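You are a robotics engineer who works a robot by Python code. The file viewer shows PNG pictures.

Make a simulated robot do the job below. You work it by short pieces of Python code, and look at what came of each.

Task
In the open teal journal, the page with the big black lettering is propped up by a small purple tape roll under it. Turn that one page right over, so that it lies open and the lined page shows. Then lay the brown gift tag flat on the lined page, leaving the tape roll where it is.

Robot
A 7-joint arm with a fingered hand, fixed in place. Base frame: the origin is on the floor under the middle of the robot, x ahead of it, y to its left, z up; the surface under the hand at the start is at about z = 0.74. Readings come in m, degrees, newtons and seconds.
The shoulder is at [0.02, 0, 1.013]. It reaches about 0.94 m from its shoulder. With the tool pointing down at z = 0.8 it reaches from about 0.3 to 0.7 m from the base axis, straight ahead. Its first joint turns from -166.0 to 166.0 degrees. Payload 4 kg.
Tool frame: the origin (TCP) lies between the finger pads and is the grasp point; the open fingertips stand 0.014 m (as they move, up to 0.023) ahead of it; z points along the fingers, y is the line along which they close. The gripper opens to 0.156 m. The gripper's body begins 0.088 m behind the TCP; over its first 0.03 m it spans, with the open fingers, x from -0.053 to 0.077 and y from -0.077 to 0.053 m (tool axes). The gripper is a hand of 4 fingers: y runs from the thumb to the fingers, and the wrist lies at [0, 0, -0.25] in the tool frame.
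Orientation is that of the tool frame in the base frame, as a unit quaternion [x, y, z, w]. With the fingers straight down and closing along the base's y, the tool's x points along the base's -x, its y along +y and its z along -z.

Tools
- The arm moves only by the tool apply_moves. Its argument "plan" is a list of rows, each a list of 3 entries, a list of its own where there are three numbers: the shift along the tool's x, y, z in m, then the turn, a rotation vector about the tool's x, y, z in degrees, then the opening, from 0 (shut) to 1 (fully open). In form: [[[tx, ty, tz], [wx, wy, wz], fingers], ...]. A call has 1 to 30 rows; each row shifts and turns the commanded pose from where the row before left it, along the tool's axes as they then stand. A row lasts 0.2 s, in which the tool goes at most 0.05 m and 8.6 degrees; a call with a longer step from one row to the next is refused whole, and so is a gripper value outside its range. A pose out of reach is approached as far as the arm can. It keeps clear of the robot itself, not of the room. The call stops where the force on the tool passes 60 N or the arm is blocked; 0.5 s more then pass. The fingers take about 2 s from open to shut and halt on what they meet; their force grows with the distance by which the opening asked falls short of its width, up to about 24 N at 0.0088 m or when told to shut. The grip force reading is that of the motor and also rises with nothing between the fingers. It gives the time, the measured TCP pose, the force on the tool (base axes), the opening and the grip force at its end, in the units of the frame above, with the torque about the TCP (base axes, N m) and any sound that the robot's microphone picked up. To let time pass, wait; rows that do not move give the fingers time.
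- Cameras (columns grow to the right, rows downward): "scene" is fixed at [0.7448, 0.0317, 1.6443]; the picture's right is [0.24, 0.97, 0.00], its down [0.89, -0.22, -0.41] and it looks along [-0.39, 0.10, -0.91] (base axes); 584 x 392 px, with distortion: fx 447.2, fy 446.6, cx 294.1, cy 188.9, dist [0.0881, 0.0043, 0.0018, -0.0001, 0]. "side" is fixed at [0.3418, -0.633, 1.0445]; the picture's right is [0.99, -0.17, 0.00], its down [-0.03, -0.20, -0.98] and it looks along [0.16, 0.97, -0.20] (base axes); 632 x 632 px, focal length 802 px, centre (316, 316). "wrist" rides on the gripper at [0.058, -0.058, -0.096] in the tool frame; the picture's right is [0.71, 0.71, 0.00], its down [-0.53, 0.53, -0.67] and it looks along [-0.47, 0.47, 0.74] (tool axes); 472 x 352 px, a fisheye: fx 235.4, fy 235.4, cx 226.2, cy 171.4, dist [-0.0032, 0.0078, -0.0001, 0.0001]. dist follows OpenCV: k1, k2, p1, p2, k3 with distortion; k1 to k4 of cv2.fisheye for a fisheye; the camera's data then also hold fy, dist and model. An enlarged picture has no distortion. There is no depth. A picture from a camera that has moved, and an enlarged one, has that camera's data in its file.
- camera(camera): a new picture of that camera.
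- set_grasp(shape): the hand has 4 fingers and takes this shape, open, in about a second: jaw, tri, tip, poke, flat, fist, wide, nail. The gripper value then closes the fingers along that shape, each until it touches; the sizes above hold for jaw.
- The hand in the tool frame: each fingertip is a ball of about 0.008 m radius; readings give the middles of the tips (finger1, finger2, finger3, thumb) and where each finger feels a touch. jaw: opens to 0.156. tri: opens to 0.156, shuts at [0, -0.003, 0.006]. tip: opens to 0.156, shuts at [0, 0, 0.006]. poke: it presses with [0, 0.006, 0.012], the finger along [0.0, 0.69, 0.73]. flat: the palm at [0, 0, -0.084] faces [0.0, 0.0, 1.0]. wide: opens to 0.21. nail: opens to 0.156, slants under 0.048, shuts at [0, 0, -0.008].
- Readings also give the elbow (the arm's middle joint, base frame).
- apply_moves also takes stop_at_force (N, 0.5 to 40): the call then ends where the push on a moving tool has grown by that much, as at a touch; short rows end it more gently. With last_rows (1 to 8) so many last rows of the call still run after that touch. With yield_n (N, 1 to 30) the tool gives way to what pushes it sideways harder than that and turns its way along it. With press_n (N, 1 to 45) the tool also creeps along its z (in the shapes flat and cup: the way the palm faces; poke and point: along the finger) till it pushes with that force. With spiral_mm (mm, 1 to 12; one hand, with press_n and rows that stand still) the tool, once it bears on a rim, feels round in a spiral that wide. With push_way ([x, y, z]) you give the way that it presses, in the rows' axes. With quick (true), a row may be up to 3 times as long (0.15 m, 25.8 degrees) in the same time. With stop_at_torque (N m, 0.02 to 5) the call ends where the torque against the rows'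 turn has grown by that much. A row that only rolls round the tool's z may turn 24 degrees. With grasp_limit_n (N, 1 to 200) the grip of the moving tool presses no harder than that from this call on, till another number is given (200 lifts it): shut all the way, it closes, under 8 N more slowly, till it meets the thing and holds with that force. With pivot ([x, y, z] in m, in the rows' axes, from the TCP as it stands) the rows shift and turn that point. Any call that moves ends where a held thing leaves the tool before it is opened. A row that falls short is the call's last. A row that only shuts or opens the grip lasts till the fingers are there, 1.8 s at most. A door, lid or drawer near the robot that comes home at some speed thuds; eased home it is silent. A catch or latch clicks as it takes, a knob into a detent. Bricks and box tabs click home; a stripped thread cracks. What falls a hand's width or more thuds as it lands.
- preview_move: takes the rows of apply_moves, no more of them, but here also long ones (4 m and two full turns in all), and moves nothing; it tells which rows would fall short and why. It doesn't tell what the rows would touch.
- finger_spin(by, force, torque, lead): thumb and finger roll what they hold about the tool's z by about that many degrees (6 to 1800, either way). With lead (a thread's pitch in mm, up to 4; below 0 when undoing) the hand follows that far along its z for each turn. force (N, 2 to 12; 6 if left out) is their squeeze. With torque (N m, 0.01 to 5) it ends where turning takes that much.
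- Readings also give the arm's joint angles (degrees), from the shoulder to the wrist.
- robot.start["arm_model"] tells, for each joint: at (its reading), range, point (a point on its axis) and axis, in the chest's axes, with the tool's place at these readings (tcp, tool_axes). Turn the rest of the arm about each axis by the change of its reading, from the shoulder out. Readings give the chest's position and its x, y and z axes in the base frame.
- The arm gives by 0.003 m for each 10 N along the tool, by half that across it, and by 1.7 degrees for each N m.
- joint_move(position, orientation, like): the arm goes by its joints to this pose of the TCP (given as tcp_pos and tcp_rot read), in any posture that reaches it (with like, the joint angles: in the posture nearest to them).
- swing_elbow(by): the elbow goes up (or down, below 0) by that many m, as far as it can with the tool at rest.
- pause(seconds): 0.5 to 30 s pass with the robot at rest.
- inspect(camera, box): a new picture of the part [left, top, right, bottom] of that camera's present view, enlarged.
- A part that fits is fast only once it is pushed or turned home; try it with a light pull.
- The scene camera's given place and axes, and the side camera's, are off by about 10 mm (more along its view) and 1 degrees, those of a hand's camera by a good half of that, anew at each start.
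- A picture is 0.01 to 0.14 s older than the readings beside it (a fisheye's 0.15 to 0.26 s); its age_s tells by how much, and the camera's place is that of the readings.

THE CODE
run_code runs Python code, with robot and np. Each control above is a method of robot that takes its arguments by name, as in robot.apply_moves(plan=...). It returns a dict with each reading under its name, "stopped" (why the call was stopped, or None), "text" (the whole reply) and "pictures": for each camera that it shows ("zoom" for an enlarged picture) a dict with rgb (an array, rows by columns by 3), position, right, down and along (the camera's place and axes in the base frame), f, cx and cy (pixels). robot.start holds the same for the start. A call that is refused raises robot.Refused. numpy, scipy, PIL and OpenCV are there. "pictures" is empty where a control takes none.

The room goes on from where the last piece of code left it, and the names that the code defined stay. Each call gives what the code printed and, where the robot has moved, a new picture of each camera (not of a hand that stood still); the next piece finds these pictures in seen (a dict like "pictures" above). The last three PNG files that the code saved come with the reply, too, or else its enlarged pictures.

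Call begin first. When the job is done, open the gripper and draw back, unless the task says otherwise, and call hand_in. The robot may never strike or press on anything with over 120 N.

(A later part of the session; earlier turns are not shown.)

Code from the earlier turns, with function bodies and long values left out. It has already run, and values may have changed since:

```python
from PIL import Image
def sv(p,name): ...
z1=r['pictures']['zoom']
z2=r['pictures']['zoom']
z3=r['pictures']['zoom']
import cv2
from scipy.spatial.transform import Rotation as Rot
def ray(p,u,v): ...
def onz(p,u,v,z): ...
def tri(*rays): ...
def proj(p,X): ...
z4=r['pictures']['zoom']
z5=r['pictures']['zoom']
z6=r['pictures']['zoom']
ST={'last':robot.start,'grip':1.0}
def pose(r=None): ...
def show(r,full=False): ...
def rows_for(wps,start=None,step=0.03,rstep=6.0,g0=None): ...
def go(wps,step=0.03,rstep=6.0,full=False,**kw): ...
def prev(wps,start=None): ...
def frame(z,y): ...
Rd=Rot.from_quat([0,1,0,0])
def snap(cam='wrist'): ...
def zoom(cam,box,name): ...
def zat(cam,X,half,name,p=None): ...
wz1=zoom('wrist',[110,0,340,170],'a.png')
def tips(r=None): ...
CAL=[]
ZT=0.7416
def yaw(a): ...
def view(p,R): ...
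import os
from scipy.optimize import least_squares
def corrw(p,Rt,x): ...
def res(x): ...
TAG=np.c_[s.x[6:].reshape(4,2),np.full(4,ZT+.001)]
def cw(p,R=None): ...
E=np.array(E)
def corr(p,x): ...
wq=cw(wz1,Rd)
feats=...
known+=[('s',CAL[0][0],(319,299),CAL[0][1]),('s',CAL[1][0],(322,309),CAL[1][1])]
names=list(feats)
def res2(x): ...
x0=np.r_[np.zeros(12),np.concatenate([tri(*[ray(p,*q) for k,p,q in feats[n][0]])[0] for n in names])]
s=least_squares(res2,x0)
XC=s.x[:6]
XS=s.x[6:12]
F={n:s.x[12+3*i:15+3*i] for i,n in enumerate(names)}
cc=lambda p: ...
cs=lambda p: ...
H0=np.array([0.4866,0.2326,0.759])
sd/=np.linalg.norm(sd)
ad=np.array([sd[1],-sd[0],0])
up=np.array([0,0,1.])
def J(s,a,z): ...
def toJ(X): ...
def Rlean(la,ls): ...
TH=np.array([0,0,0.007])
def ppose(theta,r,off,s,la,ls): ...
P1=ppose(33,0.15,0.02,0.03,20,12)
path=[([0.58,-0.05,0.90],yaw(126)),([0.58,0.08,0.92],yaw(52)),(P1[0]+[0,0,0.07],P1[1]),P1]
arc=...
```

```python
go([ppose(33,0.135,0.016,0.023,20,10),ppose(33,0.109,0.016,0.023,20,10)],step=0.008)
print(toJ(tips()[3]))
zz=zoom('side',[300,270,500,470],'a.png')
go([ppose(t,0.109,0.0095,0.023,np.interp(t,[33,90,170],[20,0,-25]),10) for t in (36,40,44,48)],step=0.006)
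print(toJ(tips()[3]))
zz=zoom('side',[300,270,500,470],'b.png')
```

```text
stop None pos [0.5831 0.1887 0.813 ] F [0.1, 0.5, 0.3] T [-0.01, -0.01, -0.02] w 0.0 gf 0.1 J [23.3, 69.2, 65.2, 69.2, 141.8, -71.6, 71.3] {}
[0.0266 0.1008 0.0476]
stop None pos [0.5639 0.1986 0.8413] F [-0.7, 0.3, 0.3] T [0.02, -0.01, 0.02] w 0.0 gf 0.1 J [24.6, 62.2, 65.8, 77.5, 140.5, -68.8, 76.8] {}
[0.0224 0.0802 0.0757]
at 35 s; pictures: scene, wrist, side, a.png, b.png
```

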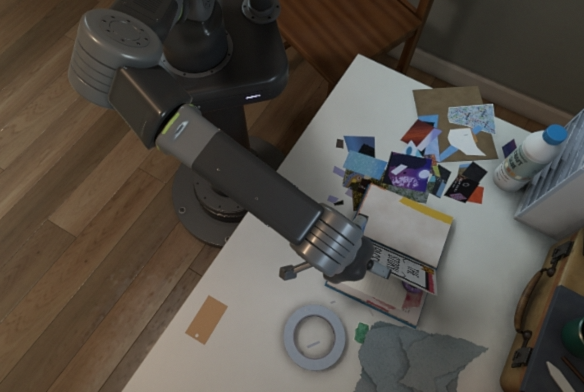

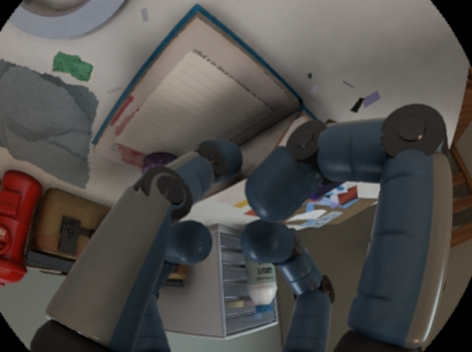

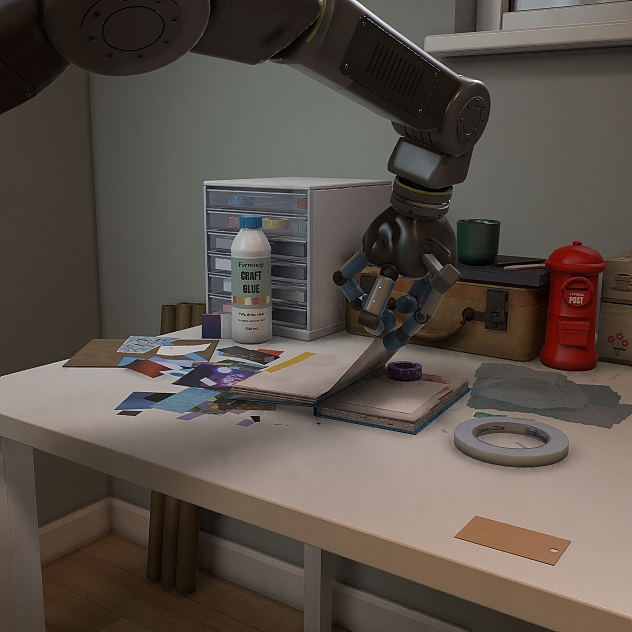

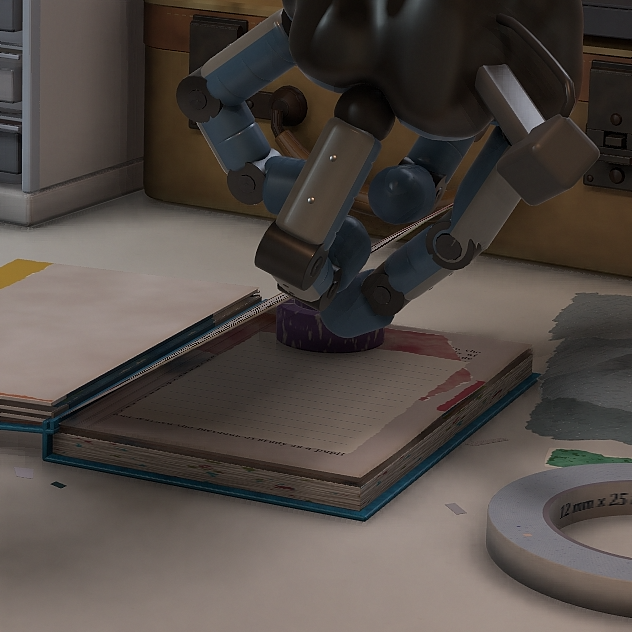

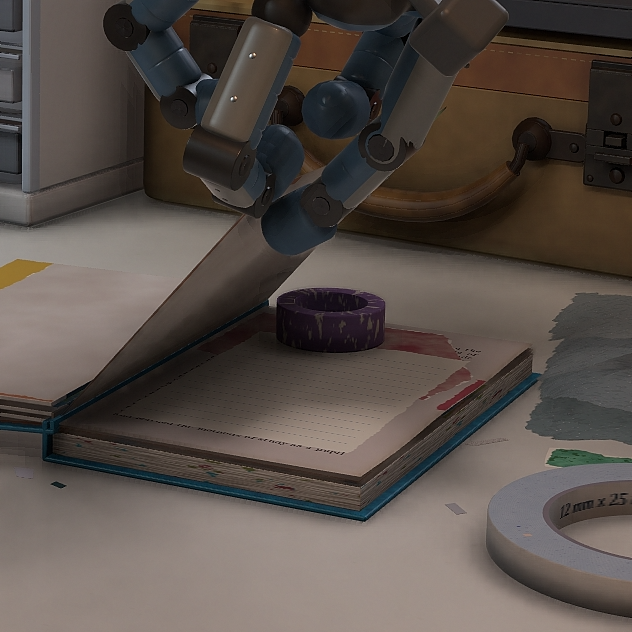

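```python
def arcgo(ts,r=0.107,s=0.023,step=0.008):
    return go([ppose(t,r,0.0095,s,np.interp(t,[33,90,170],[20,0,-25]),10) for t in ts],step=step)
arcgo(range(52,81,4))
print(toJ(tips()[3]))
zz=zoom('side',[250,250,470,470],'b.png')
```

```text
stop None pos [0.521  0.2321 0.8672] F [-0.3, 0.0, -0.3] T [-0.02, 0.02, 0.03] w 0.0 gf 0.0 J [24.2, 49.7, 66.4, 92.9, 136.1, -59.9, 89.3] {}
[0.0222 0.0271 0.1014]
at 37 s; pictures: scene, wrist, side, b.png
```

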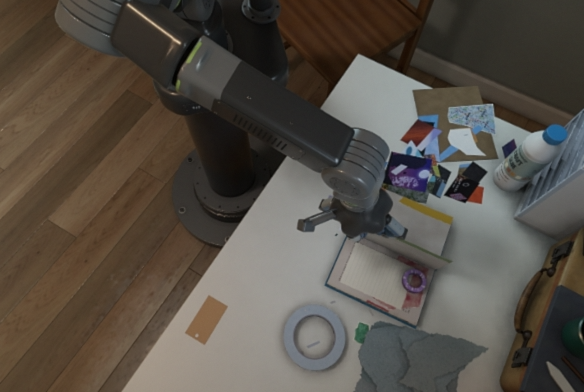

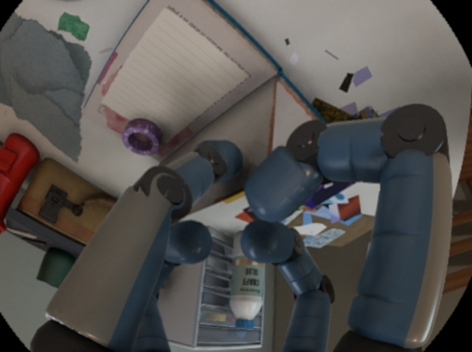

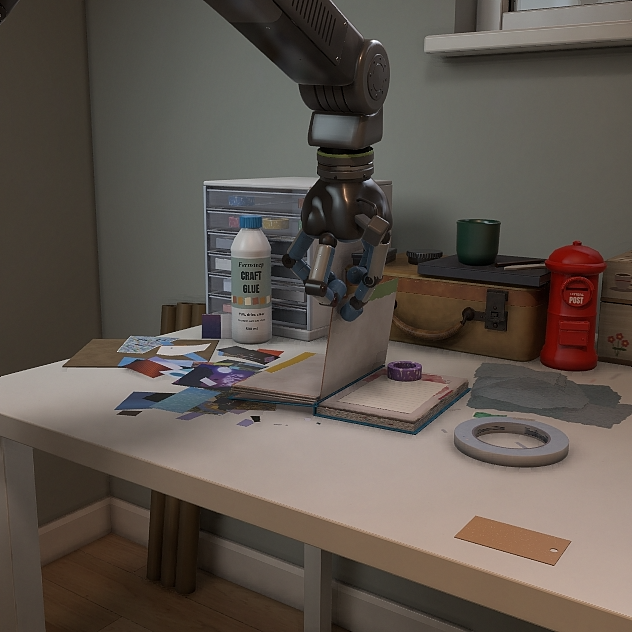

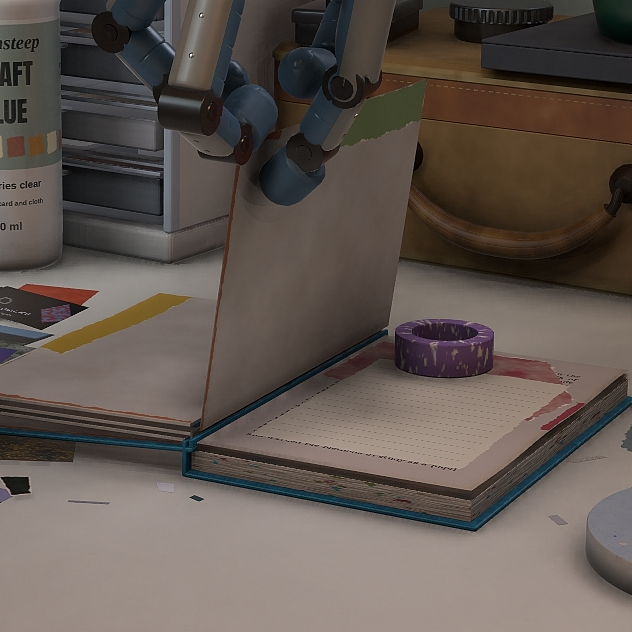

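```python
r=arcgo(range(83,117,3),step=0.007)
print(r['text'])
print(toJ(tips()[3]))
zz=zoom('side',[210,250,470,470],'b.png')
```

```text
stop None pos [0.4697 0.2728 0.8689] F [-0.3, 0.5, 0.3] T [0.01, -0.02, 0.0] w 0.0 gf 0.0 J [15.3, 39.0, 63.0, 104.0, 128.8, -54.6, 106.4] {}
clock: 39.6
tcp_pos: [0.4697, 0.2728, 0.8689]
tcp_rot: [-0.437, 0.893, -0.026, 0.108]
wrist_force: [-0.3, 0.5, 0.3]
ft_torque: [0.01, -0.02, 0.0]
width: 0.0
grip_force: 0.0
shape: poke
fingertips: [[0.0229, 0.0003, -0.0319], [0.0007, 0.0231, -0.0319], [-0.023, -0.0001, -0.0322], [0.0, -0.0002, 0.0069]]
joint angles: [15.3, 39.0, 63.0, 104.0, 128.8, -54.6, 106.4]
elbow: [0.2382, -0.0254, 1.2579]
joints allow a turn about the tool's z of: [90.0, -290.0]
chest position: [0.0012, 0.001, 1.0132]
chest axes: [[1.0, 0.0, 0.0], [0.0, 1.0, 0.0], [0.0, 0.0, 1.0]]
[ 0.0223 -0.037   0.1032]
at 40 s; pictures: scene, wrist, side, b.png
```

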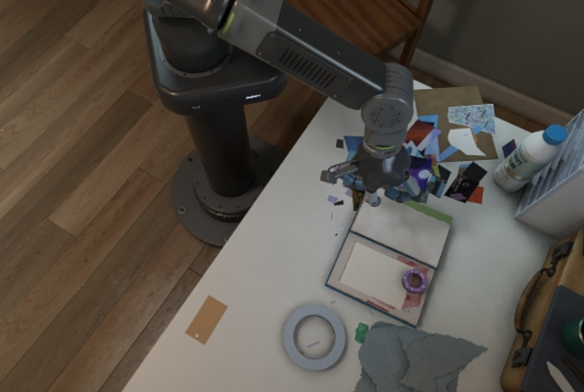

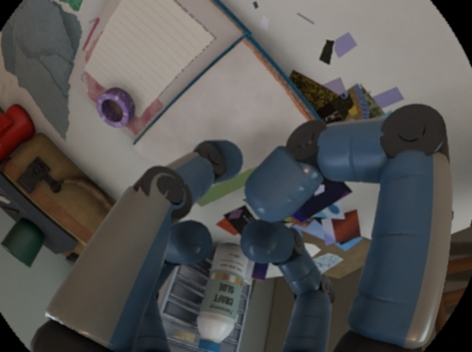

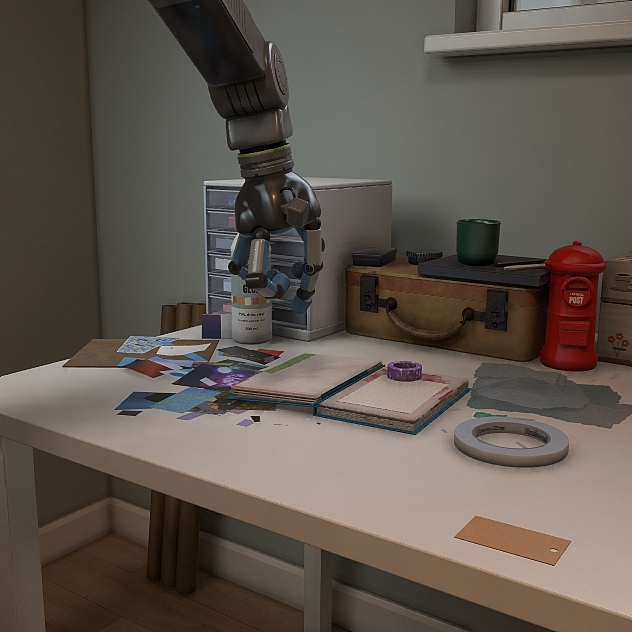

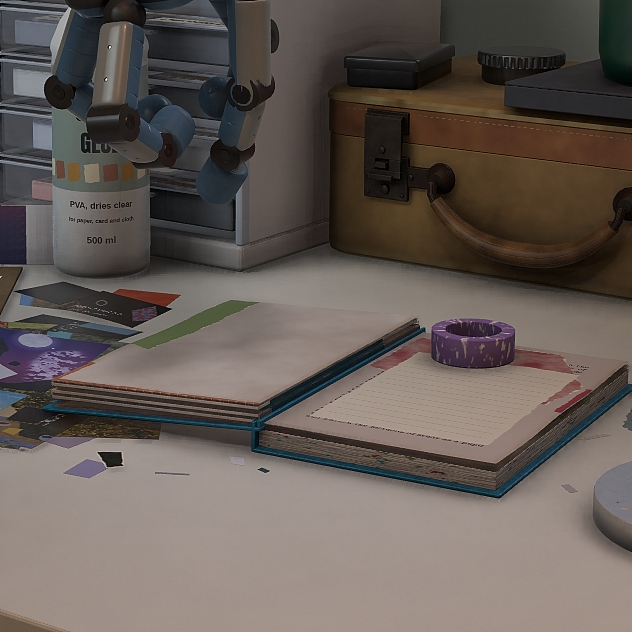

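```python
# table edge fit
c=E[:,:2].mean(0); u_,s_,vt=np.linalg.svd(E[:,:2]-c); ed=np.r_[vt[0],0]; 
if ed[0]<0: ed=-ed
nin=np.array([-ed[1],ed[0],0]); E0=np.r_[c,ZT]; print(ed,nin,E0,(E-E0)@nin)
TC=TAG.mean(0); print(TC,(TC-E0)@nin,(TC-E0)@ed,(TAG-E0)@nin)
tl=(TAG[2]+TAG[3]-TAG[0]-TAG[1]); tl/=np.linalg.norm(tl); hd=np.degrees(np.arctan2(tl[1],tl[0])); print(hd)
# tool y heading = 90+yaw ; want y along -tl (138.5) -> yaw 48.5
p,R=pose()
go([(p+[0,0,0.05],R),([0.54,0.05,0.92],yaw(hd+90)),([TC[0],TC[1],0.86],yaw(hd+90))])
r=robot.set_grasp(shape='tip'); ST['grip']=1.0; show(r,True)
r=go([([TC[0],TC[1],0.86],yaw(hd+90),0.04/0.156)],full=True)
r=robot.pause(seconds=0.5); show(r,True)
zz=zat('side',pose()[0]+[0,0,0.03],140,'a.png')
```

```text
[ 0.7219 -0.692  -0.    ] [0.692  0.7219 0.    ] [ 0.5466 -0.1218  0.7416] [-0.0005 -0.0017  0.0003 -0.0001  0.0006  0.0018 -0.0003 -0.0001]
[ 0.5912 -0.0844  0.7426] 0.057835402899971085 0.0062693762202518264 [0.0335 0.079  0.0822 0.0367]
-41.49453835734171
stop None pos [ 0.5939 -0.0782  0.8579] F [-0.1, -0.1, 0.8] T [0.01, 0.0, -0.02] w 0.0 gf 0.1 J [42.5, 54.8, 59.3, 77.2, 132.8, -73.7, 59.9] {}
clock: 44.3
tcp_pos: [0.5937, -0.078, 0.8579]
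tcp_rot: [-0.41, 0.912, -0.002, 0.0]
wrist_force: [0.2, 0.3, -0.1]
ft_torque: [-0.01, 0.0, 0.0]
width: 0.1518
grip_force: 0.0
shape: tip
fingertips: [[0.112, 0.0002, -0.0074], [0.0003, 0.0816, 0.007], [-0.1115, -0.0005, -0.0095], [-0.0001, -0.0818, 0.0084]]
joint angles: [42.5, 54.7, 59.3, 77.3, 132.8, -73.7, 60.0]
elbow: [0.2474, -0.1634, 1.1827]
chest position: [0.0012, 0.001, 1.0132]
chest axes: [[1.0, 0.0, 0.0], [0.0, 1.0, 0.0], [0.0, 0.0, 1.0]]
clock: 45.1
tcp_pos: [0.5905, -0.0864, 0.8601]
tcp_rot: [-0.41, 0.912, -0.002, 0.0]
wrist_force: [-1.4, -0.8, -0.2]
ft_torque: [0.04, 0.0, 0.0]
width: 0.1238
grip_force: 0.0
shape: tip
fingertips: [[0.1134, -0.0002, -0.0102], [0.0002, 0.0648, 0.0066], [-0.1151, 0.0003, -0.0108], [-0.0006, -0.0677, 0.007]]
joint angles: [43.5, 54.4, 59.4, 77.4, 133.0, -73.9, 59.1]
elbow: [0.2412, -0.1665, 1.187]
joints allow a turn about the tool's z of: [130.0, -240.0]
chest position: [0.0012, 0.001, 1.0132]
chest axes: [[1.0, 0.0, 0.0], [0.0, 1.0, 0.0], [0.0, 0.0, 1.0]]
clock: 45.9
tcp_pos: [0.5905, -0.0864, 0.86]
tcp_rot: [-0.41, 0.912, -0.002, 0.0]
wrist_force: [0.5, 1.0, -0.5]
mean force: [0.05, 0.16, 0.13]
ft_torque: [-0.02, -0.01, -0.01]
width: 0.0705
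grip_force: 0.0
shape: tip
fingertips: [[0.1134, -0.0002, -0.0102], [-0.0002, 0.0381, 0.0072], [-0.1151, 0.0003, -0.0108], [0.0001, -0.0498, 0.0068]]
joint angles: [43.5, 54.4, 59.4, 77.4, 133.0, -73.9, 59.2]
elbow: [0.2412, -0.1665, 1.187]
chest position: [0.0012, 0.001, 1.0132]
chest axes: [[1.0, 0.0, 0.0], [0.0, 1.0, 0.0], [0.0, 0.0, 1.0]]
at 46 s; pictures: scene, wrist, side, a.png
```

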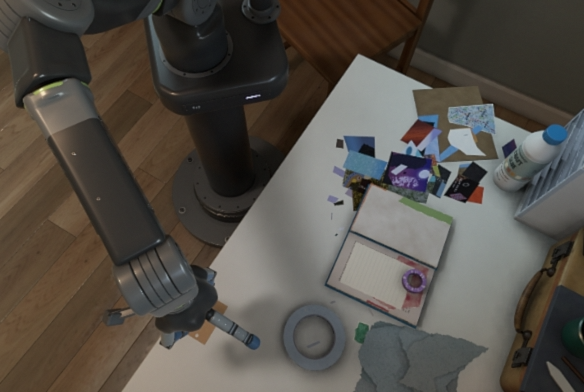

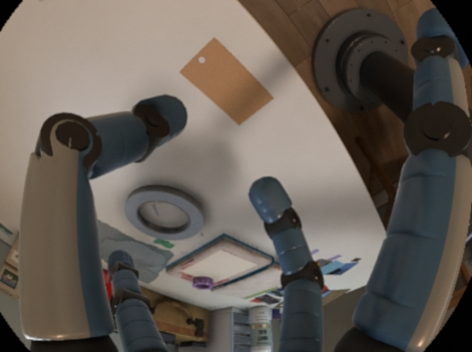

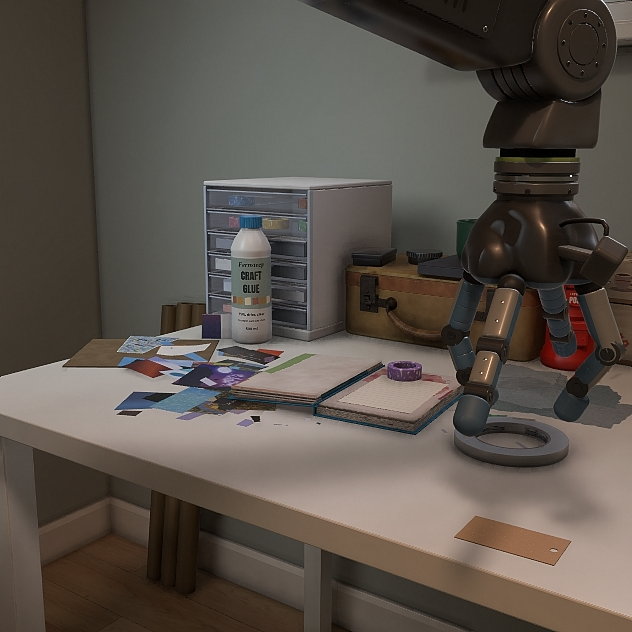

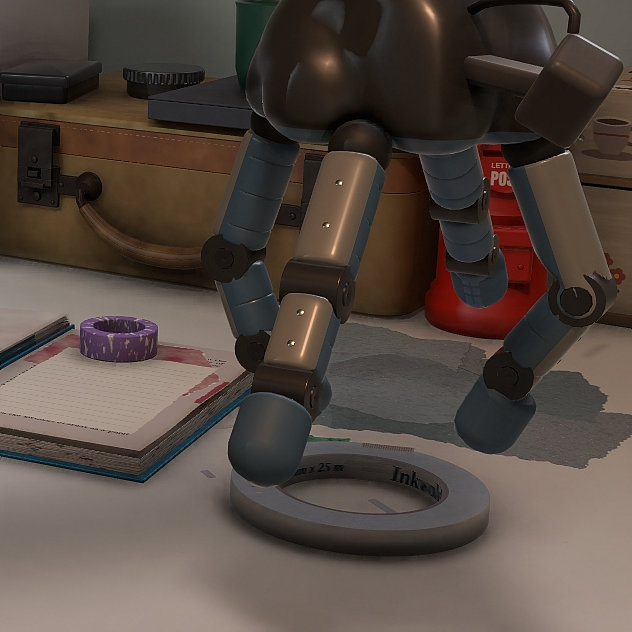

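```python
def grip(w,n=1,full=False,**kw):
    g=min(1,max(0,w/0.156)); r=robot.apply_moves(plan=[[[0,0,0],[0,0,0],g]]*n,**kw); ST['grip']=g; show(r,full); print(r['fingertips'], r.get('touch')); return r
go([([TC[0],TC[1],0.86],yaw(90))])
grip(0.0,3)
zz=zat('side',pose()[0]+[0,0,0.04],110,'a.png')
grip(0.04,4)
zz=zat('side',pose()[0]+[0,0,0.04],110,'b.png')
```

```text
stop None pos [ 0.5916 -0.0869  0.8612] F [0.3, -0.8, -0.1] T [-0.01, -0.05, -0.01] w 0.0417 gf 0.2 J [46.2, 59.0, 66.5, 76.8, 126.6, -77.7, 19.5] {}
stop None pos [ 0.5917 -0.0869  0.8612] F [0.3, -1.1, -0.4] T [-0.03, 0.01, 0.02] w 0.0 gf 24.4 J [46.2, 59.0, 66.5, 76.8, 126.7, -77.6, 19.6] {}
[[0.1008, -0.0002, -0.0012], [-0.0005, 0.0052, 0.0053], [-0.1008, 0.0, -0.001], [0.0, -0.0044, 0.005]] None
stop None pos [ 0.5917 -0.0869  0.8612] F [-0.6, 0.2, 0.3] T [0.0, 0.0, 0.02] w 0.0402 gf 0.1 J [46.2, 59.0, 66.5, 76.8, 126.7, -77.6, 19.6] {}
[[0.1141, -0.0002, -0.0113], [0.0006, 0.0279, 0.0065], [-0.1124, -0.0004, -0.0099], [0.0003, -0.028, 0.0065]] None
at 53 s; pictures: scene, wrist, side, a.png, b.png
```

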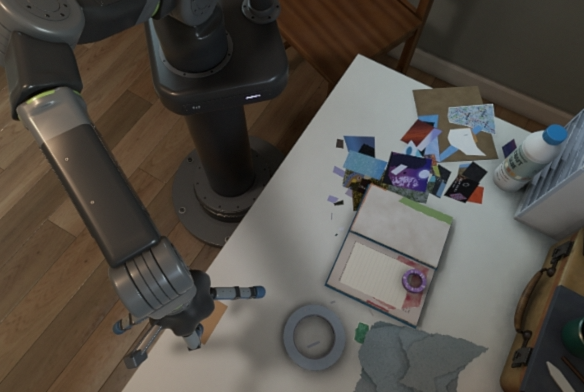

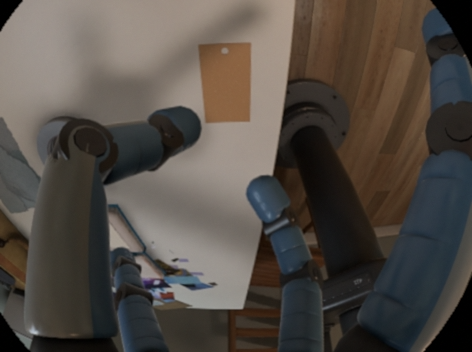

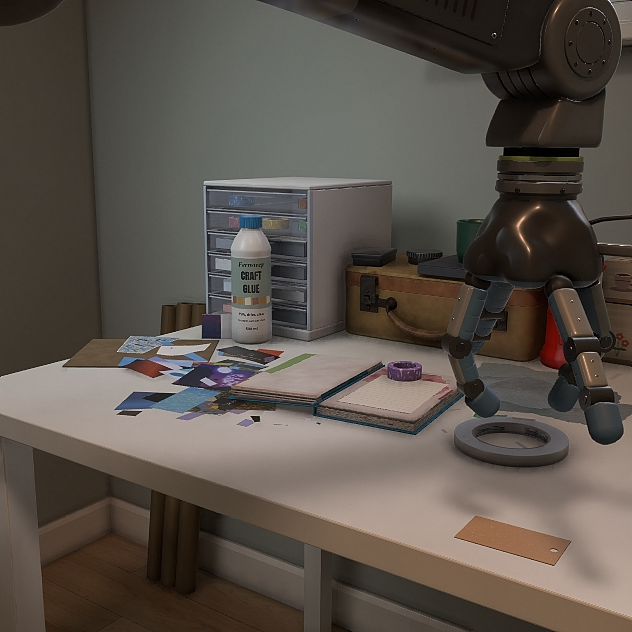

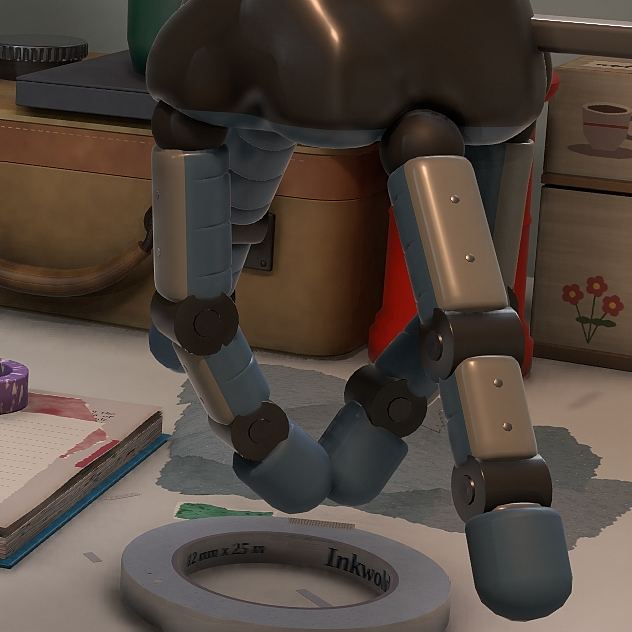

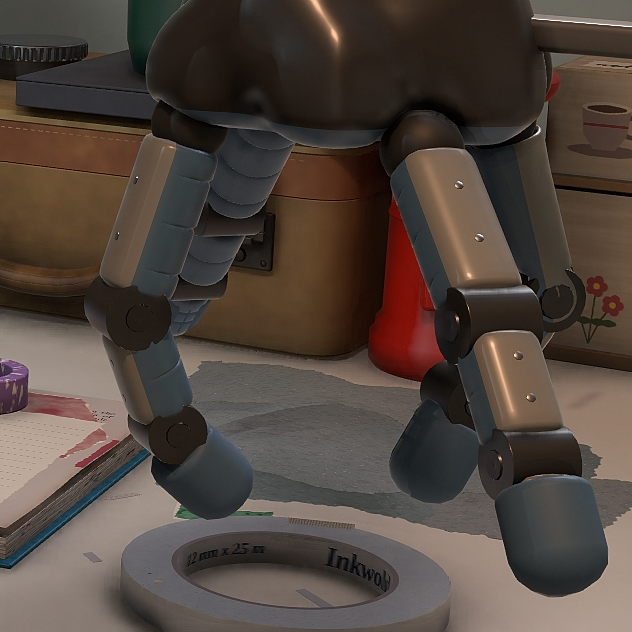

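```python
grip(0.036,2)
C0=TC-0.002*tl
go([([C0[0],C0[1],0.80],yaw(hd+90)),([C0[0],C0[1],0.768],yaw(hd+90))],step=0.015)
go([([C0[0],C0[1],0.764],yaw(hd+90))])
print(tips())
r=go([([C0[0],C0[1],0.752],yaw(hd+90))],step=0.002,stop_at_force=2.0,full=True)
r=robot.pause(seconds=0.6); show(r,True)
print(tips())
zz=zat('side',TC,90,'a.png')
```

```text
stop None pos [ 0.5917 -0.0869  0.8612] F [0.3, 0.1, 0.5] T [0.0, 0.02, -0.02] w 0.0357 gf 0.0 J [46.2, 59.0, 66.5, 76.8, 126.7, -77.6, 19.6] {}
[[0.1141, -0.0002, -0.0113], [0.0001, 0.026, 0.0068], [-0.1119, 0.0004, -0.0093], [-0.0004, -0.0263, 0.0054]] None
stop None pos [ 0.5892 -0.0834  0.7683] F [0.9, 0.2, 0.6] T [-0.03, 0.0, -0.01] w 0.0357 gf 0.1 J [42.1, 61.5, 55.0, 80.3, 127.9, -65.3, 61.6] {}
stop None pos [ 0.5886 -0.084   0.764 ] F [0.6, -0.2, 0.7] T [0.02, -0.03, -0.02] w 0.0357 gf 0.0 J [41.6, 61.7, 54.4, 80.3, 127.5, -65.1, 62.4] {}
[[ 0.5131 -0.1694  0.776 ]
 [ 0.5691 -0.0668  0.7572]
 [ 0.6621  0.0002  0.771 ]
 [ 0.6085 -0.1012  0.7586]]
clock: 59.1
tcp_pos: [0.5912, -0.0819, 0.7568]
tcp_rot: [-0.41, 0.912, 0.0, 0.004]
wrist_force: [-1.0, -0.4, 0.3]
ft_torque: [0.01, -0.01, 0.01]
width: 0.0362
grip_force: 0.1
shape: tip
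fingertips: [[0.1141, -0.0002, -0.0113], [0.0001, 0.0265, 0.0067], [-0.1117, 0.0009, -0.0077], [-0.0004, -0.0263, 0.0054]]
touch: [-, -, -, [0.0027, -0.0279, 0.0159]]
joint angles: [41.6, 62.3, 54.1, 80.6, 127.1, -63.6, 62.7]
elbow: [0.2661, -0.1772, 1.1452]
joints allow a turn about the tool's z of: [120.0, -240.0]
chest position: [0.0012, 0.001, 1.0132]
chest axes: [[1.0, 0.0, 0.0], [0.0, 1.0, 0.0], [0.0, 0.0, 1.0]]
stopped in row 7: the force on the tool changed by as much as was asked; the commanded pose now lies on the row's line, as far along as the tool got
clock: 59.7
tcp_pos: [0.5912, -0.0819, 0.7568]
tcp_rot: [-0.41, 0.912, 0.0, 0.004]
wrist_force: [0.0, 0.0, 0.3]
mean force: [0.14, -0.12, 0.78]
ft_torque: [-0.03, -0.02, -0.01]
width: 0.0362
grip_force: 0.0
shape: tip
fingertips: [[0.1141, -0.0002, -0.0113], [0.0001, 0.0265, 0.0067], [-0.1117, 0.0009, -0.0077], [-0.0004, -0.0263, 0.0054]]
touch: [-, -, -, [0.004, -0.0276, 0.0159]]
joint angles: [41.6, 62.3, 54.1, 80.6, 127.1, -63.6, 62.7]
elbow: [0.2661, -0.1772, 1.1452]
chest position: [0.0012, 0.001, 1.0132]
chest axes: [[1.0, 0.0, 0.0], [0.0, 1.0, 0.0], [0.0, 0.0, 1.0]]
[[ 0.5155 -0.1674  0.7673]
 [ 0.5714 -0.0644  0.75  ]
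 [ 0.6646  0.0022  0.7653]
 [ 0.6112 -0.099   0.7515]]
at 60 s; pictures: scene, wrist, side, a.png
```

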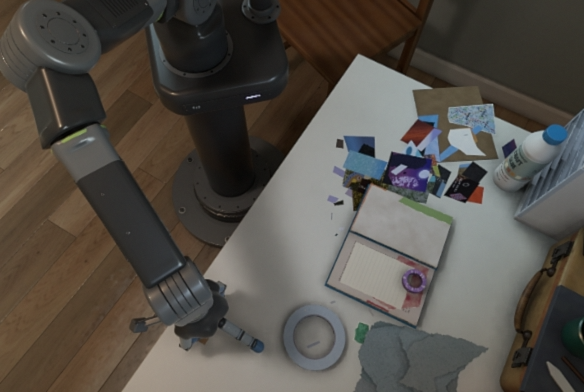

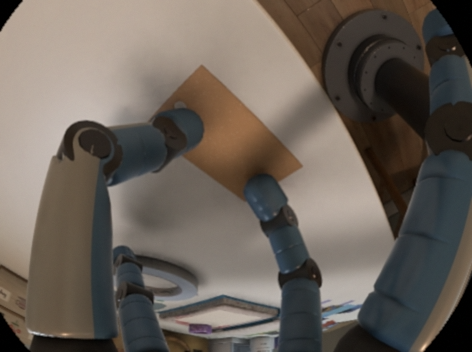

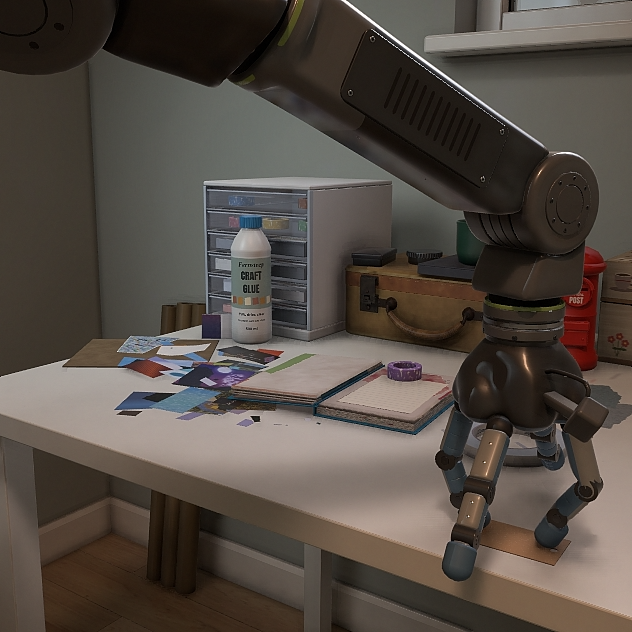

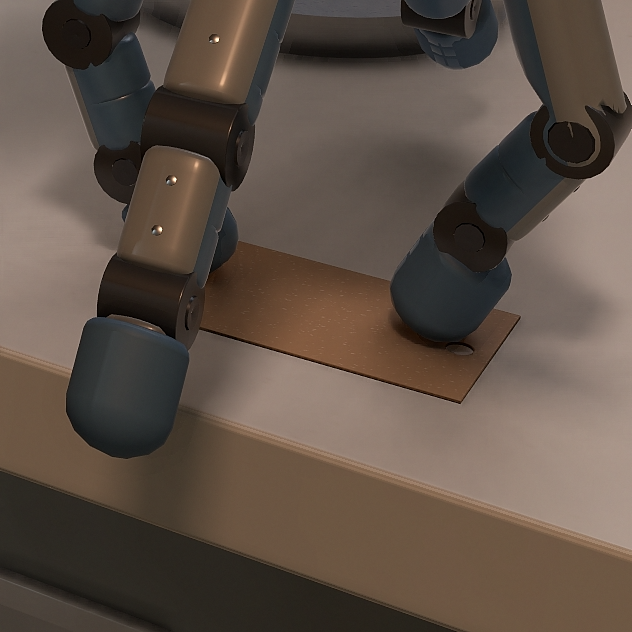

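```python
g=ST['grip']
r=robot.apply_moves(plan=[[[0,0,0],[0,0,0],g]]*5,press_n=4); show(r,True)
r=robot.apply_moves(plan=[[[0,0,0],[0,0,-2.5],g]]*10,press_n=4); show(r,True)
print(tips())
zz=zat('side',TC,90,'a.png')
```

```text
clock: 61.3
tcp_pos: [0.5911, -0.0823, 0.7563]
tcp_rot: [-0.41, 0.912, 0.0, 0.004]
wrist_force: [-0.2, 0.4, 3.3]
mean force: [-0.23, 0.08, 3.23]
ft_torque: [0.02, -0.04, 0.02]
width: 0.034
grip_force: 0.1
shape: tip
fingertips: [[0.1141, -0.0002, -0.0113], [0.0005, 0.0232, 0.0057], [-0.1121, -0.0003, -0.0089], [-0.0007, -0.0246, 0.0064]]
touch: [-, [0.002, 0.022, 0.0149], -, [0.0016, -0.0262, 0.0149]]
joint angles: [41.6, 62.3, 54.0, 80.7, 127.1, -63.5, 62.7]
elbow: [0.2626, -0.1791, 1.143]
joints allow a turn about the tool's z of: [120.0, -240.0]
chest position: [0.0011, 0.001, 1.0132]
chest axes: [[1.0, 0.0, 0.0001], [0.0, 1.0, 0.0], [-0.0001, 0.0, 1.0]]
clock: 63.8
tcp_pos: [0.5908, -0.0821, 0.7568]
tcp_rot: [-0.596, 0.803, -0.001, 0.004]
wrist_force: [-0.2, 0.7, 3.2]
ft_torque: [0.03, 0.07, 0.0]
width: 0.0366
grip_force: 0.1
shape: tip
fingertips: [[0.1153, -0.0005, -0.0108], [0.001, 0.0256, 0.0061], [-0.1146, 0.0006, -0.0115], [0.0005, -0.0256, 0.0057]]
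touch: [-, [0.0001, 0.0255, 0.0148], -, -]
joint angles: [43.2, 64.1, 57.2, 80.8, 123.9, -65.2, 39.2]
elbow: [0.2636, -0.1838, 1.1371]
joints allow a turn about the tool's z of: [150.0, -210.0]
chest position: [0.0012, 0.001, 1.0132]
chest axes: [[1.0, 0.0, 0.0], [0.0, 1.0, 0.0], [0.0, 0.0, 1.0]]
[[ 0.5578 -0.1926  0.767 ]
 [ 0.5661 -0.0756  0.7505]
 [ 0.6233  0.0277  0.7689]
 [ 0.6152 -0.09    0.7513]]
at 64 s; pictures: scene, wrist, side, a.png
```

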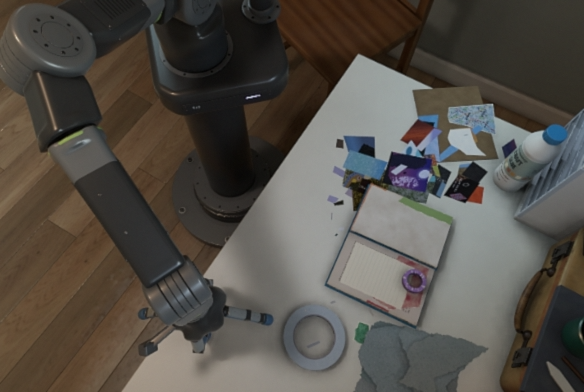

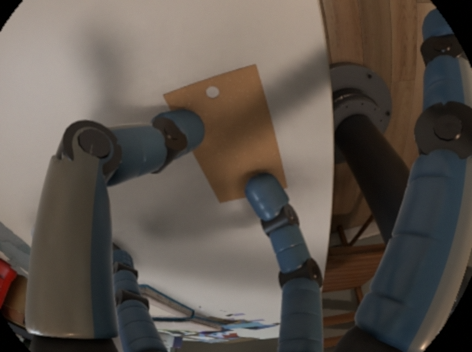

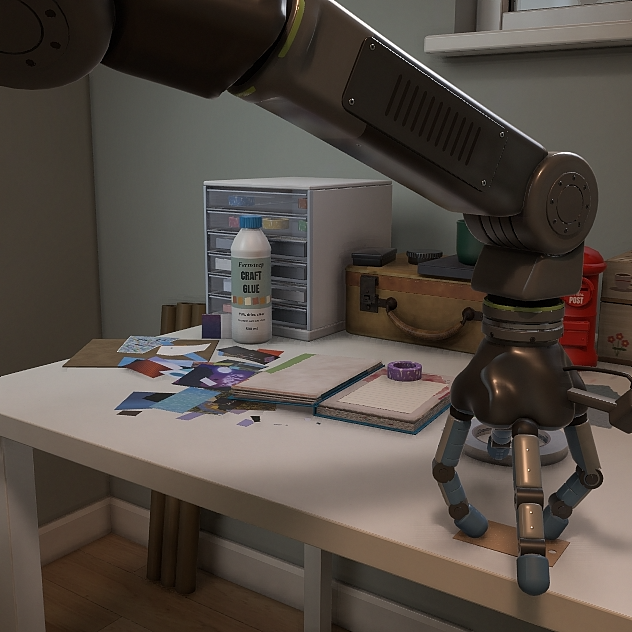

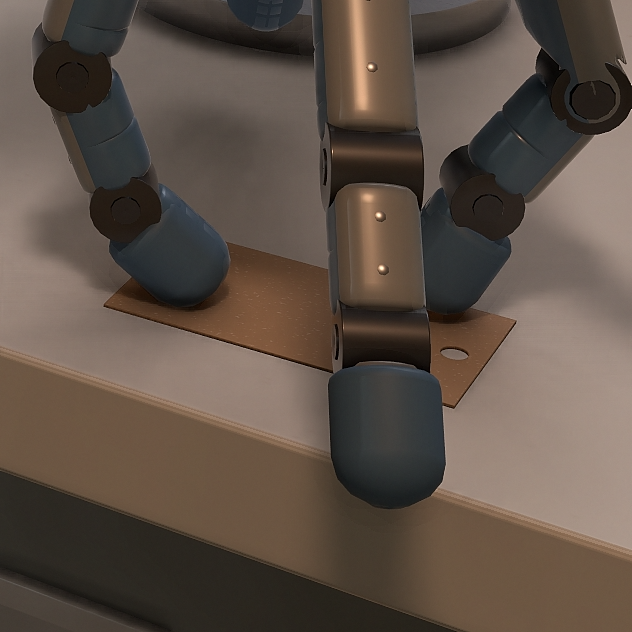

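```python
def onz_many(p,uv,z):
    uv=np.asarray(uv,float); f=p['f'];fy=p.get('fy',f); K=np.array([[f,0,p['cx']],[0,fy,p['cy']],[0,0,1.]]); m=p.get('model')
    if m=='fisheye': xy=cv2.fisheye.undistortPoints(uv.reshape(-1,1,2),K,np.array(p['dist'],float)).reshape(-1,2)
    elif m=='radial': xy=cv2.undistortPoints(uv.reshape(-1,1,2),K,np.array(p['dist'],float)).reshape(-1,2)
    else: xy=(uv-[p['cx'],p['cy']])/[f,fy]
    d=np.array(p['along'])+xy[:,:1]*np.array(p['right'])+xy[:,1:]*np.array(p['down']); o=np.array(p['position'])
    return o+d*((z-o[2])/d[:,2])[:,None]
def proj_many(p,X):
    X=np.asarray(X,float)-np.array(p['position']); c=np.c_[X@p['right'],X@p['down'],X@p['along']]
    f=p['f'];fy=p.get('fy',f); K=np.array([[f,0,p['cx']],[0,fy,p['cy']],[0,0,1.]]); m=p.get('model')
    if m=='fisheye': return cv2.fisheye.projectPoints(c.reshape(-1,1,3),np.zeros(3),np.zeros(3),K,np.array(p['dist'],float))[0].reshape(-1,2)
    if m=='radial': return cv2.projectPoints(c.reshape(-1,1,3),np.zeros(3),np.zeros(3),K,np.array(p['dist'],float))[0].reshape(-1,2)
    return c[:,:2]/c[:,2:]*[f,fy]+[p['cx'],p['cy']]
def ortho(p,O,ex,ey,half=0.08,N=640):
    # picture right = ex, picture up = ey, grid each 10 mm
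    t=(np.arange(N)-N/2)*2*half/N; U,V=np.meshgrid(t,-t)
    X=O+U.reshape(-1,1)*ex+V.reshape(-1,1)*ey; uv=proj_many(p,X).astype(np.float32)
    im=cv2.remap(np.asarray(p['rgb']).astype(np.uint8),uv[:,0].reshape(N,N),uv[:,1].reshape(N,N),cv2.INTER_CUBIC)
    return im
def grid(im,half=0.08):
    im=np.clip(im.astype(float)*1.3,0,255).astype(np.uint8); N=im.shape[0]; k=N/(2*half)/100
    for i in range(-int(half*100),int(half*100)+1):
        for j in range(-int(half*100),int(half*100)+1):
            cv2.circle(im,(int(N/2+i*k),int(N/2+j*k)),2 if (i==0 or j==0) else 1,(255,0,0) if (i==0 or j==0) else (0,0,255),-1)
    return im
def tagview(name='a.png',O=None):
    O=E0+[0,0,.001] if O is None else O
    O=O+0.03*nin
    w=snap(); wz=cw(zat('wrist',O,110,'tmp.png',p=cw(w))); sz=cs(zat('side',O,110,'tmp.png')); os.remove('tmp.png')
    a=grid(ortho(wz,O,ed,nin)); b=grid(ortho(sz,O,ed,nin))
    Image.fromarray(np.hstack([a,b])).save(name)
p,R=pose()
go([(p+[0,0,0.01],R),(p+[0,0,0.09],R)],step=0.02)
ST['last']=robot.pause(seconds=0.5)
tagview()
```

```text
stop None pos [ 0.5932 -0.0789  0.8445] F [0.2, -0.4, -0.1] T [-0.01, 0.03, -0.03] w 0.0365 gf 0.1 J [44.4, 57.3, 62.0, 78.7, 129.1, -73.0, 36.9] {}
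at 66 s; pictures: scene, wrist, side, a.png
```

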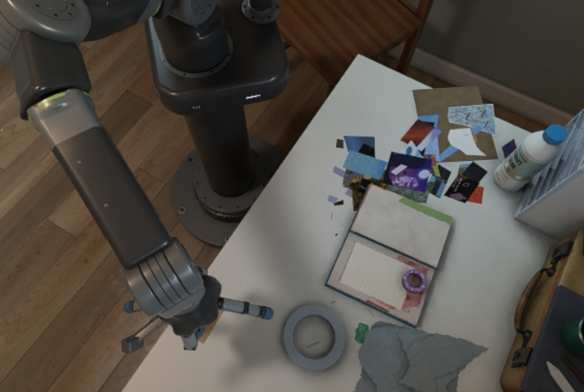

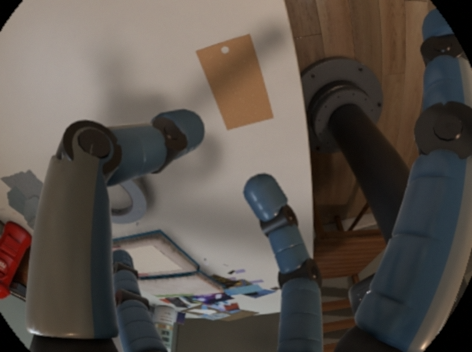

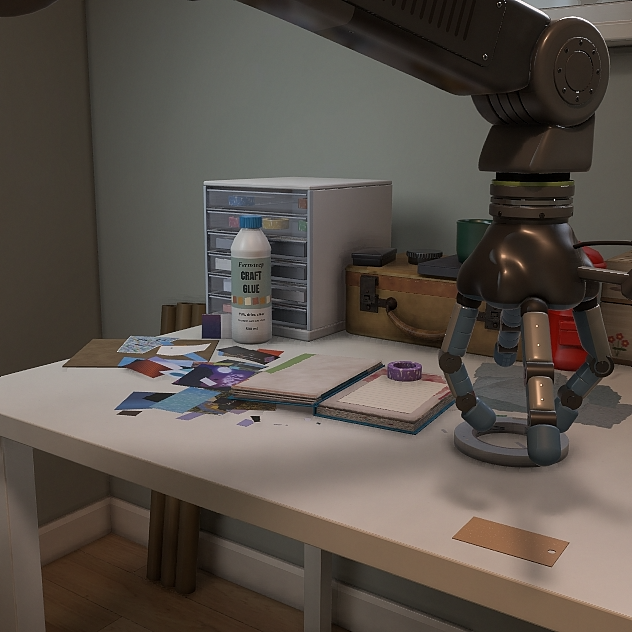

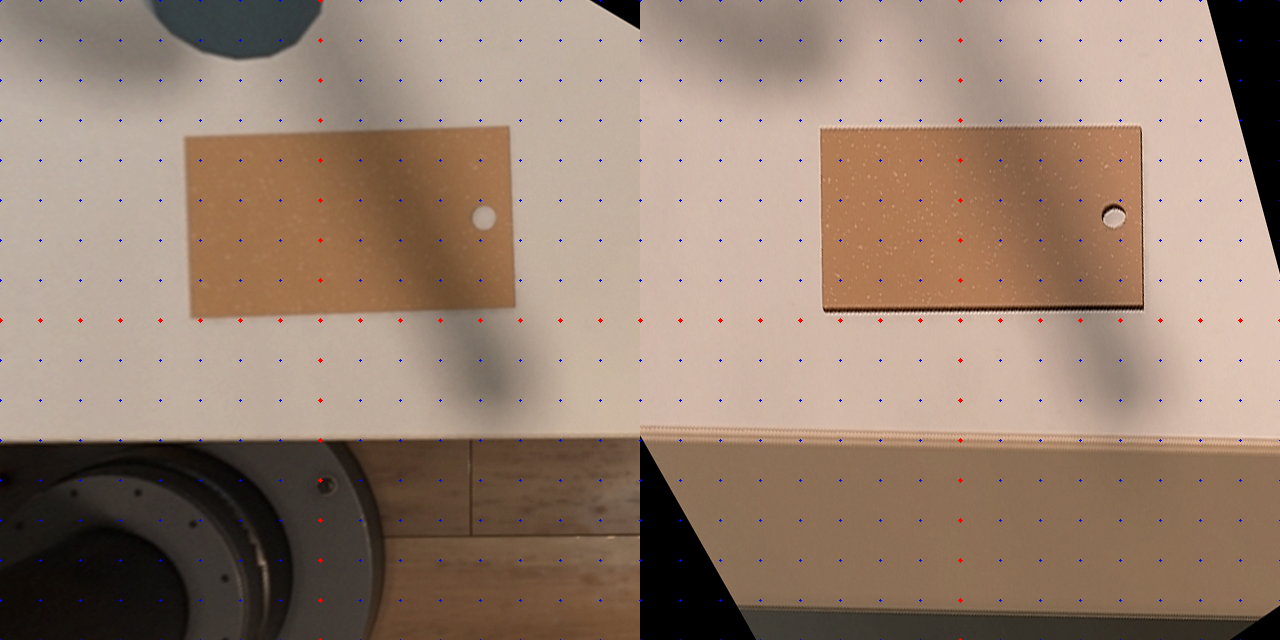

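```python
def EN(e,n,z=0): return E0+e*ed+n*nin+z*up
hde=np.degrees(np.arctan2(ed[1],ed[0]))
def fine(p,R,tol=0.0007,n=3,**kw):
    for i in range(n):
        q,Q=pose()
        if np.linalg.norm(q-p)<tol and np.degrees((Q.inv()*R).magnitude())<0.4: break
        go([(p,R)],step=0.01,**kw)
grip(0.056,2)
Rg=yaw(hde+1.2+90+23)
go([(EN(0.0065,0.055,0.04),Rg),(EN(0.0065,0.055,0.021),Rg)],step=0.015)
fine(EN(0.0065,0.055,0.019),Rg)
g=ST['grip']
r=robot.apply_moves(plan=[[[0,0,0.002],[0,0,0],g]]*3,stop_at_force=3); show(r)
r=robot.apply_moves(plan=[[[0,0,0],[0,0,0],g]]*6,press_n=8); show(r,True)
r=robot.apply_moves(plan=[[[0,0,0],[0,0,-2.],g]]*10,press_n=8); show(r,True)
print(tips())
zz=zat('side',TC,90,'a.png')
```

```text
stop None pos [ 0.5932 -0.0789  0.8443] F [0.9, -0.3, 0.5] T [-0.01, 0.01, 0.0] w 0.0574 gf 0.1 J [44.4, 57.3, 62.0, 78.6, 129.1, -73.0, 36.8] {}
[[0.1153, -0.0005, -0.0108], [0.0002, 0.0356, 0.0061], [-0.1146, 0.0006, -0.0115], [-0.0002, -0.036, 0.0052]] None
stop None pos [ 0.5851 -0.0881  0.7633] F [-0.8, -0.8, 0.8] T [0.01, -0.02, 0.0] w 0.0574 gf 0.1 J [43.5, 62.7, 56.6, 80.9, 125.5, -65.9, 40.8] {}
stop None pos [ 0.5903 -0.0854  0.7611] F [0.4, -0.2, -0.4] T [-0.04, 0.04, 0.04] w 0.0574 gf 0.1 J [42.7, 63.4, 56.3, 79.7, 125.4, -66.0, 40.6] {}
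stop None pos [ 0.5892 -0.0886  0.7599] F [0.3, 0.7, 1.1] T [0.01, 0.01, 0.02] w 0.0574 gf 0.1 J [42.9, 63.3, 56.3, 80.1, 125.3, -65.9, 40.7] {}
stop None pos [ 0.5908 -0.0875  0.7621] F [-0.3, -0.7, 1.0] T [0.03, -0.01, -0.03] w 0.0574 gf 0.1 J [42.7, 63.4, 56.3, 79.8, 125.4, -66.0, 40.6] {}
stop None pos [ 0.5906 -0.0863  0.7554] F [0.3, -0.7, 1.4] T [0.03, 0.04, -0.01] w 0.0574 gf 0.0 J [42.5, 63.8, 56.0, 79.7, 125.1, -65.6, 40.8] {'touch': [None, [-0.0002, 0.0353, 0.0147], None, None]}
clock: 73.2
tcp_pos: [0.5914, -0.0863, 0.7551]
tcp_rot: [-0.577, 0.817, -0.003, 0.0]
wrist_force: [-0.7, -0.2, 9.9]
mean force: [-0.37, -0.03, 7.34]
ft_torque: [-0.01, -0.1, 0.03]
width: 0.0583
grip_force: 0.0
shape: tip
fingertips: [[0.1128, 0.0001, -0.0101], [0.0003, 0.0353, 0.0047], [-0.1153, -0.0004, -0.0107], [-0.0002, -0.036, 0.0052]]
touch: [-, [0.0, 0.0343, 0.014], -, [-0.0018, -0.0395, 0.0161]]
joint angles: [42.5, 63.8, 55.9, 79.9, 124.9, -65.1, 41.0]
elbow: [0.2656, -0.1774, 1.1379]
joints allow a turn about the tool's z of: [150.0, -220.0]
chest position: [0.001, 0.001, 1.0132]
chest axes: [[1.0, 0.0, 0.0002], [0.0, 1.0, 0.0], [-0.0002, 0.0, 1.0]]
clock: 75.8
tcp_pos: [0.59, -0.0856, 0.7558]
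tcp_rot: [0.708, -0.706, -0.004, 0.0]
wrist_force: [-1.5, 2.5, 8.7]
ft_torque: [-0.02, 0.36, -0.1]
width: 0.0556
grip_force: 0.1
shape: tip
fingertips: [[0.1128, 0.0001, -0.0101], [0.0014, 0.0377, 0.0071], [-0.1153, -0.0004, -0.0107], [-0.0003, -0.0361, 0.0075]]
touch: [-, [0.0013, 0.0371, 0.0155], -, -]
joint angles: [43.6, 65.5, 58.5, 79.5, 122.9, -67.1, 21.7]
elbow: [0.262, -0.1893, 1.131]
joints allow a turn about the tool's z of: [170.0, -200.0]
chest position: [0.0011, 0.0011, 1.0132]
chest axes: [[1.0, 0.0, 0.0002], [0.0, 1.0, -0.0001], [-0.0002, 0.0001, 1.0]]
[[ 0.5903 -0.1985  0.7653]
 [ 0.5523 -0.0871  0.7489]
 [ 0.5901  0.0296  0.7672]
 [ 0.6261 -0.0852  0.7481]]
at 76 s; pictures: scene, wrist, side, a.png
```

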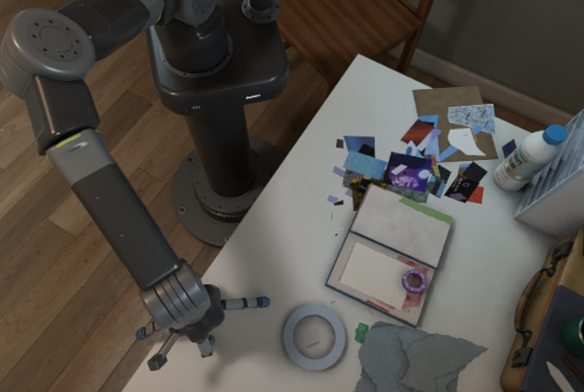

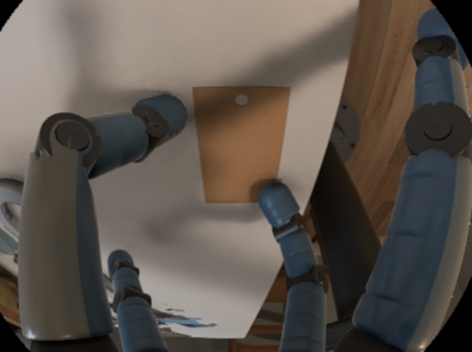

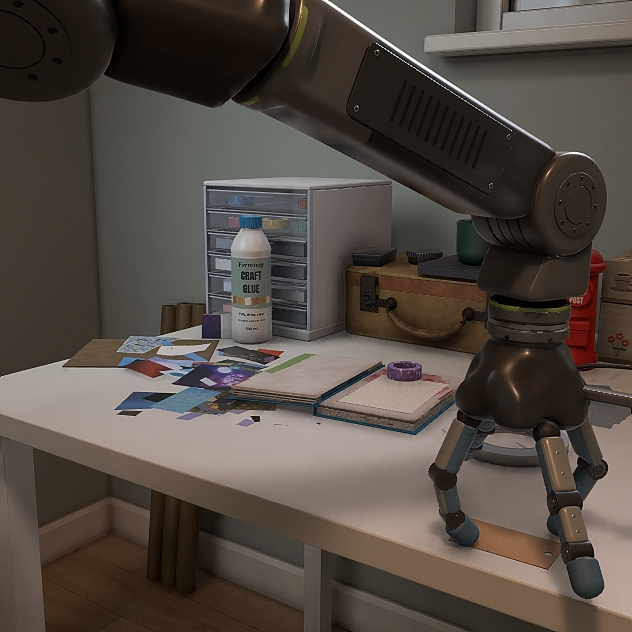

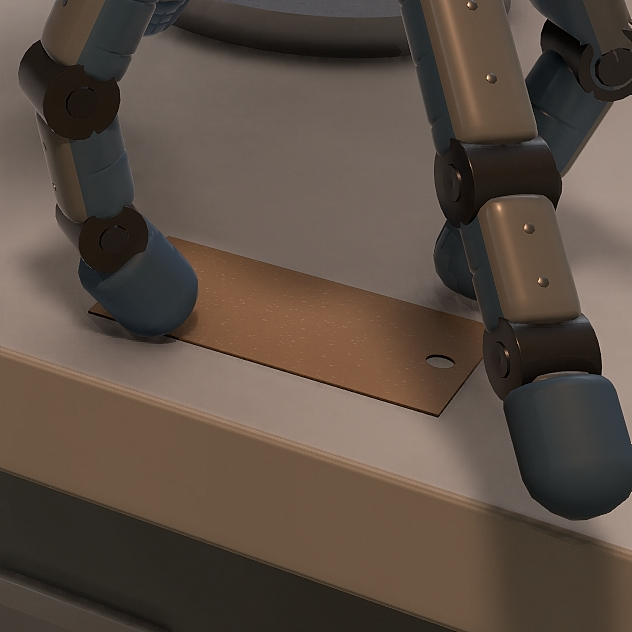

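```python
def findtag(img,half=0.08):
    hsv=cv2.cvtColor(img,cv2.COLOR_RGB2HSV); m=((hsv[...,1]>95)&(hsv[...,0]>6)&(hsv[...,0]<22)&(hsv[...,2]>50)).astype(np.uint8)
    return m
p,R=pose()
go([(p+[0,0,0.01],R)],step=0.02)
Rg=yaw(hde+90)
go([(p+[0,0,0.08],Rg)],step=0.02)
grip(0.02,2)
ST['last']=robot.pause(seconds=0.5)
tagview()
```

```text
stop None pos [ 0.59   -0.0875  0.7615] F [0.0, 0.5, -0.3] T [0.01, -0.01, -0.02] w 0.0559 gf 0.1 J [44.0, 64.8, 58.8, 80.0, 123.1, -67.2, 21.3] {}
stop None pos [ 0.5905 -0.0834  0.837 ] F [0.8, -0.1, -0.1] T [0.03, 0.0, 0.01] w 0.0555 gf 0.0 J [42.4, 54.7, 56.4, 79.1, 133.8, -70.4, 61.6] {}
stop None pos [ 0.5906 -0.0834  0.8368] F [-0.3, 0.0, 0.1] T [0.0, 0.02, -0.01] w 0.0212 gf 0.1 J [42.4, 54.7, 56.4, 79.0, 133.8, -70.4, 61.6] {}
[[0.114, 0.0008, -0.0113], [0.0001, 0.0166, 0.0069], [-0.11, -0.0007, -0.0072], [0.0, -0.0175, 0.0064]] None
at 81 s; pictures: scene, wrist, side, a.png
```

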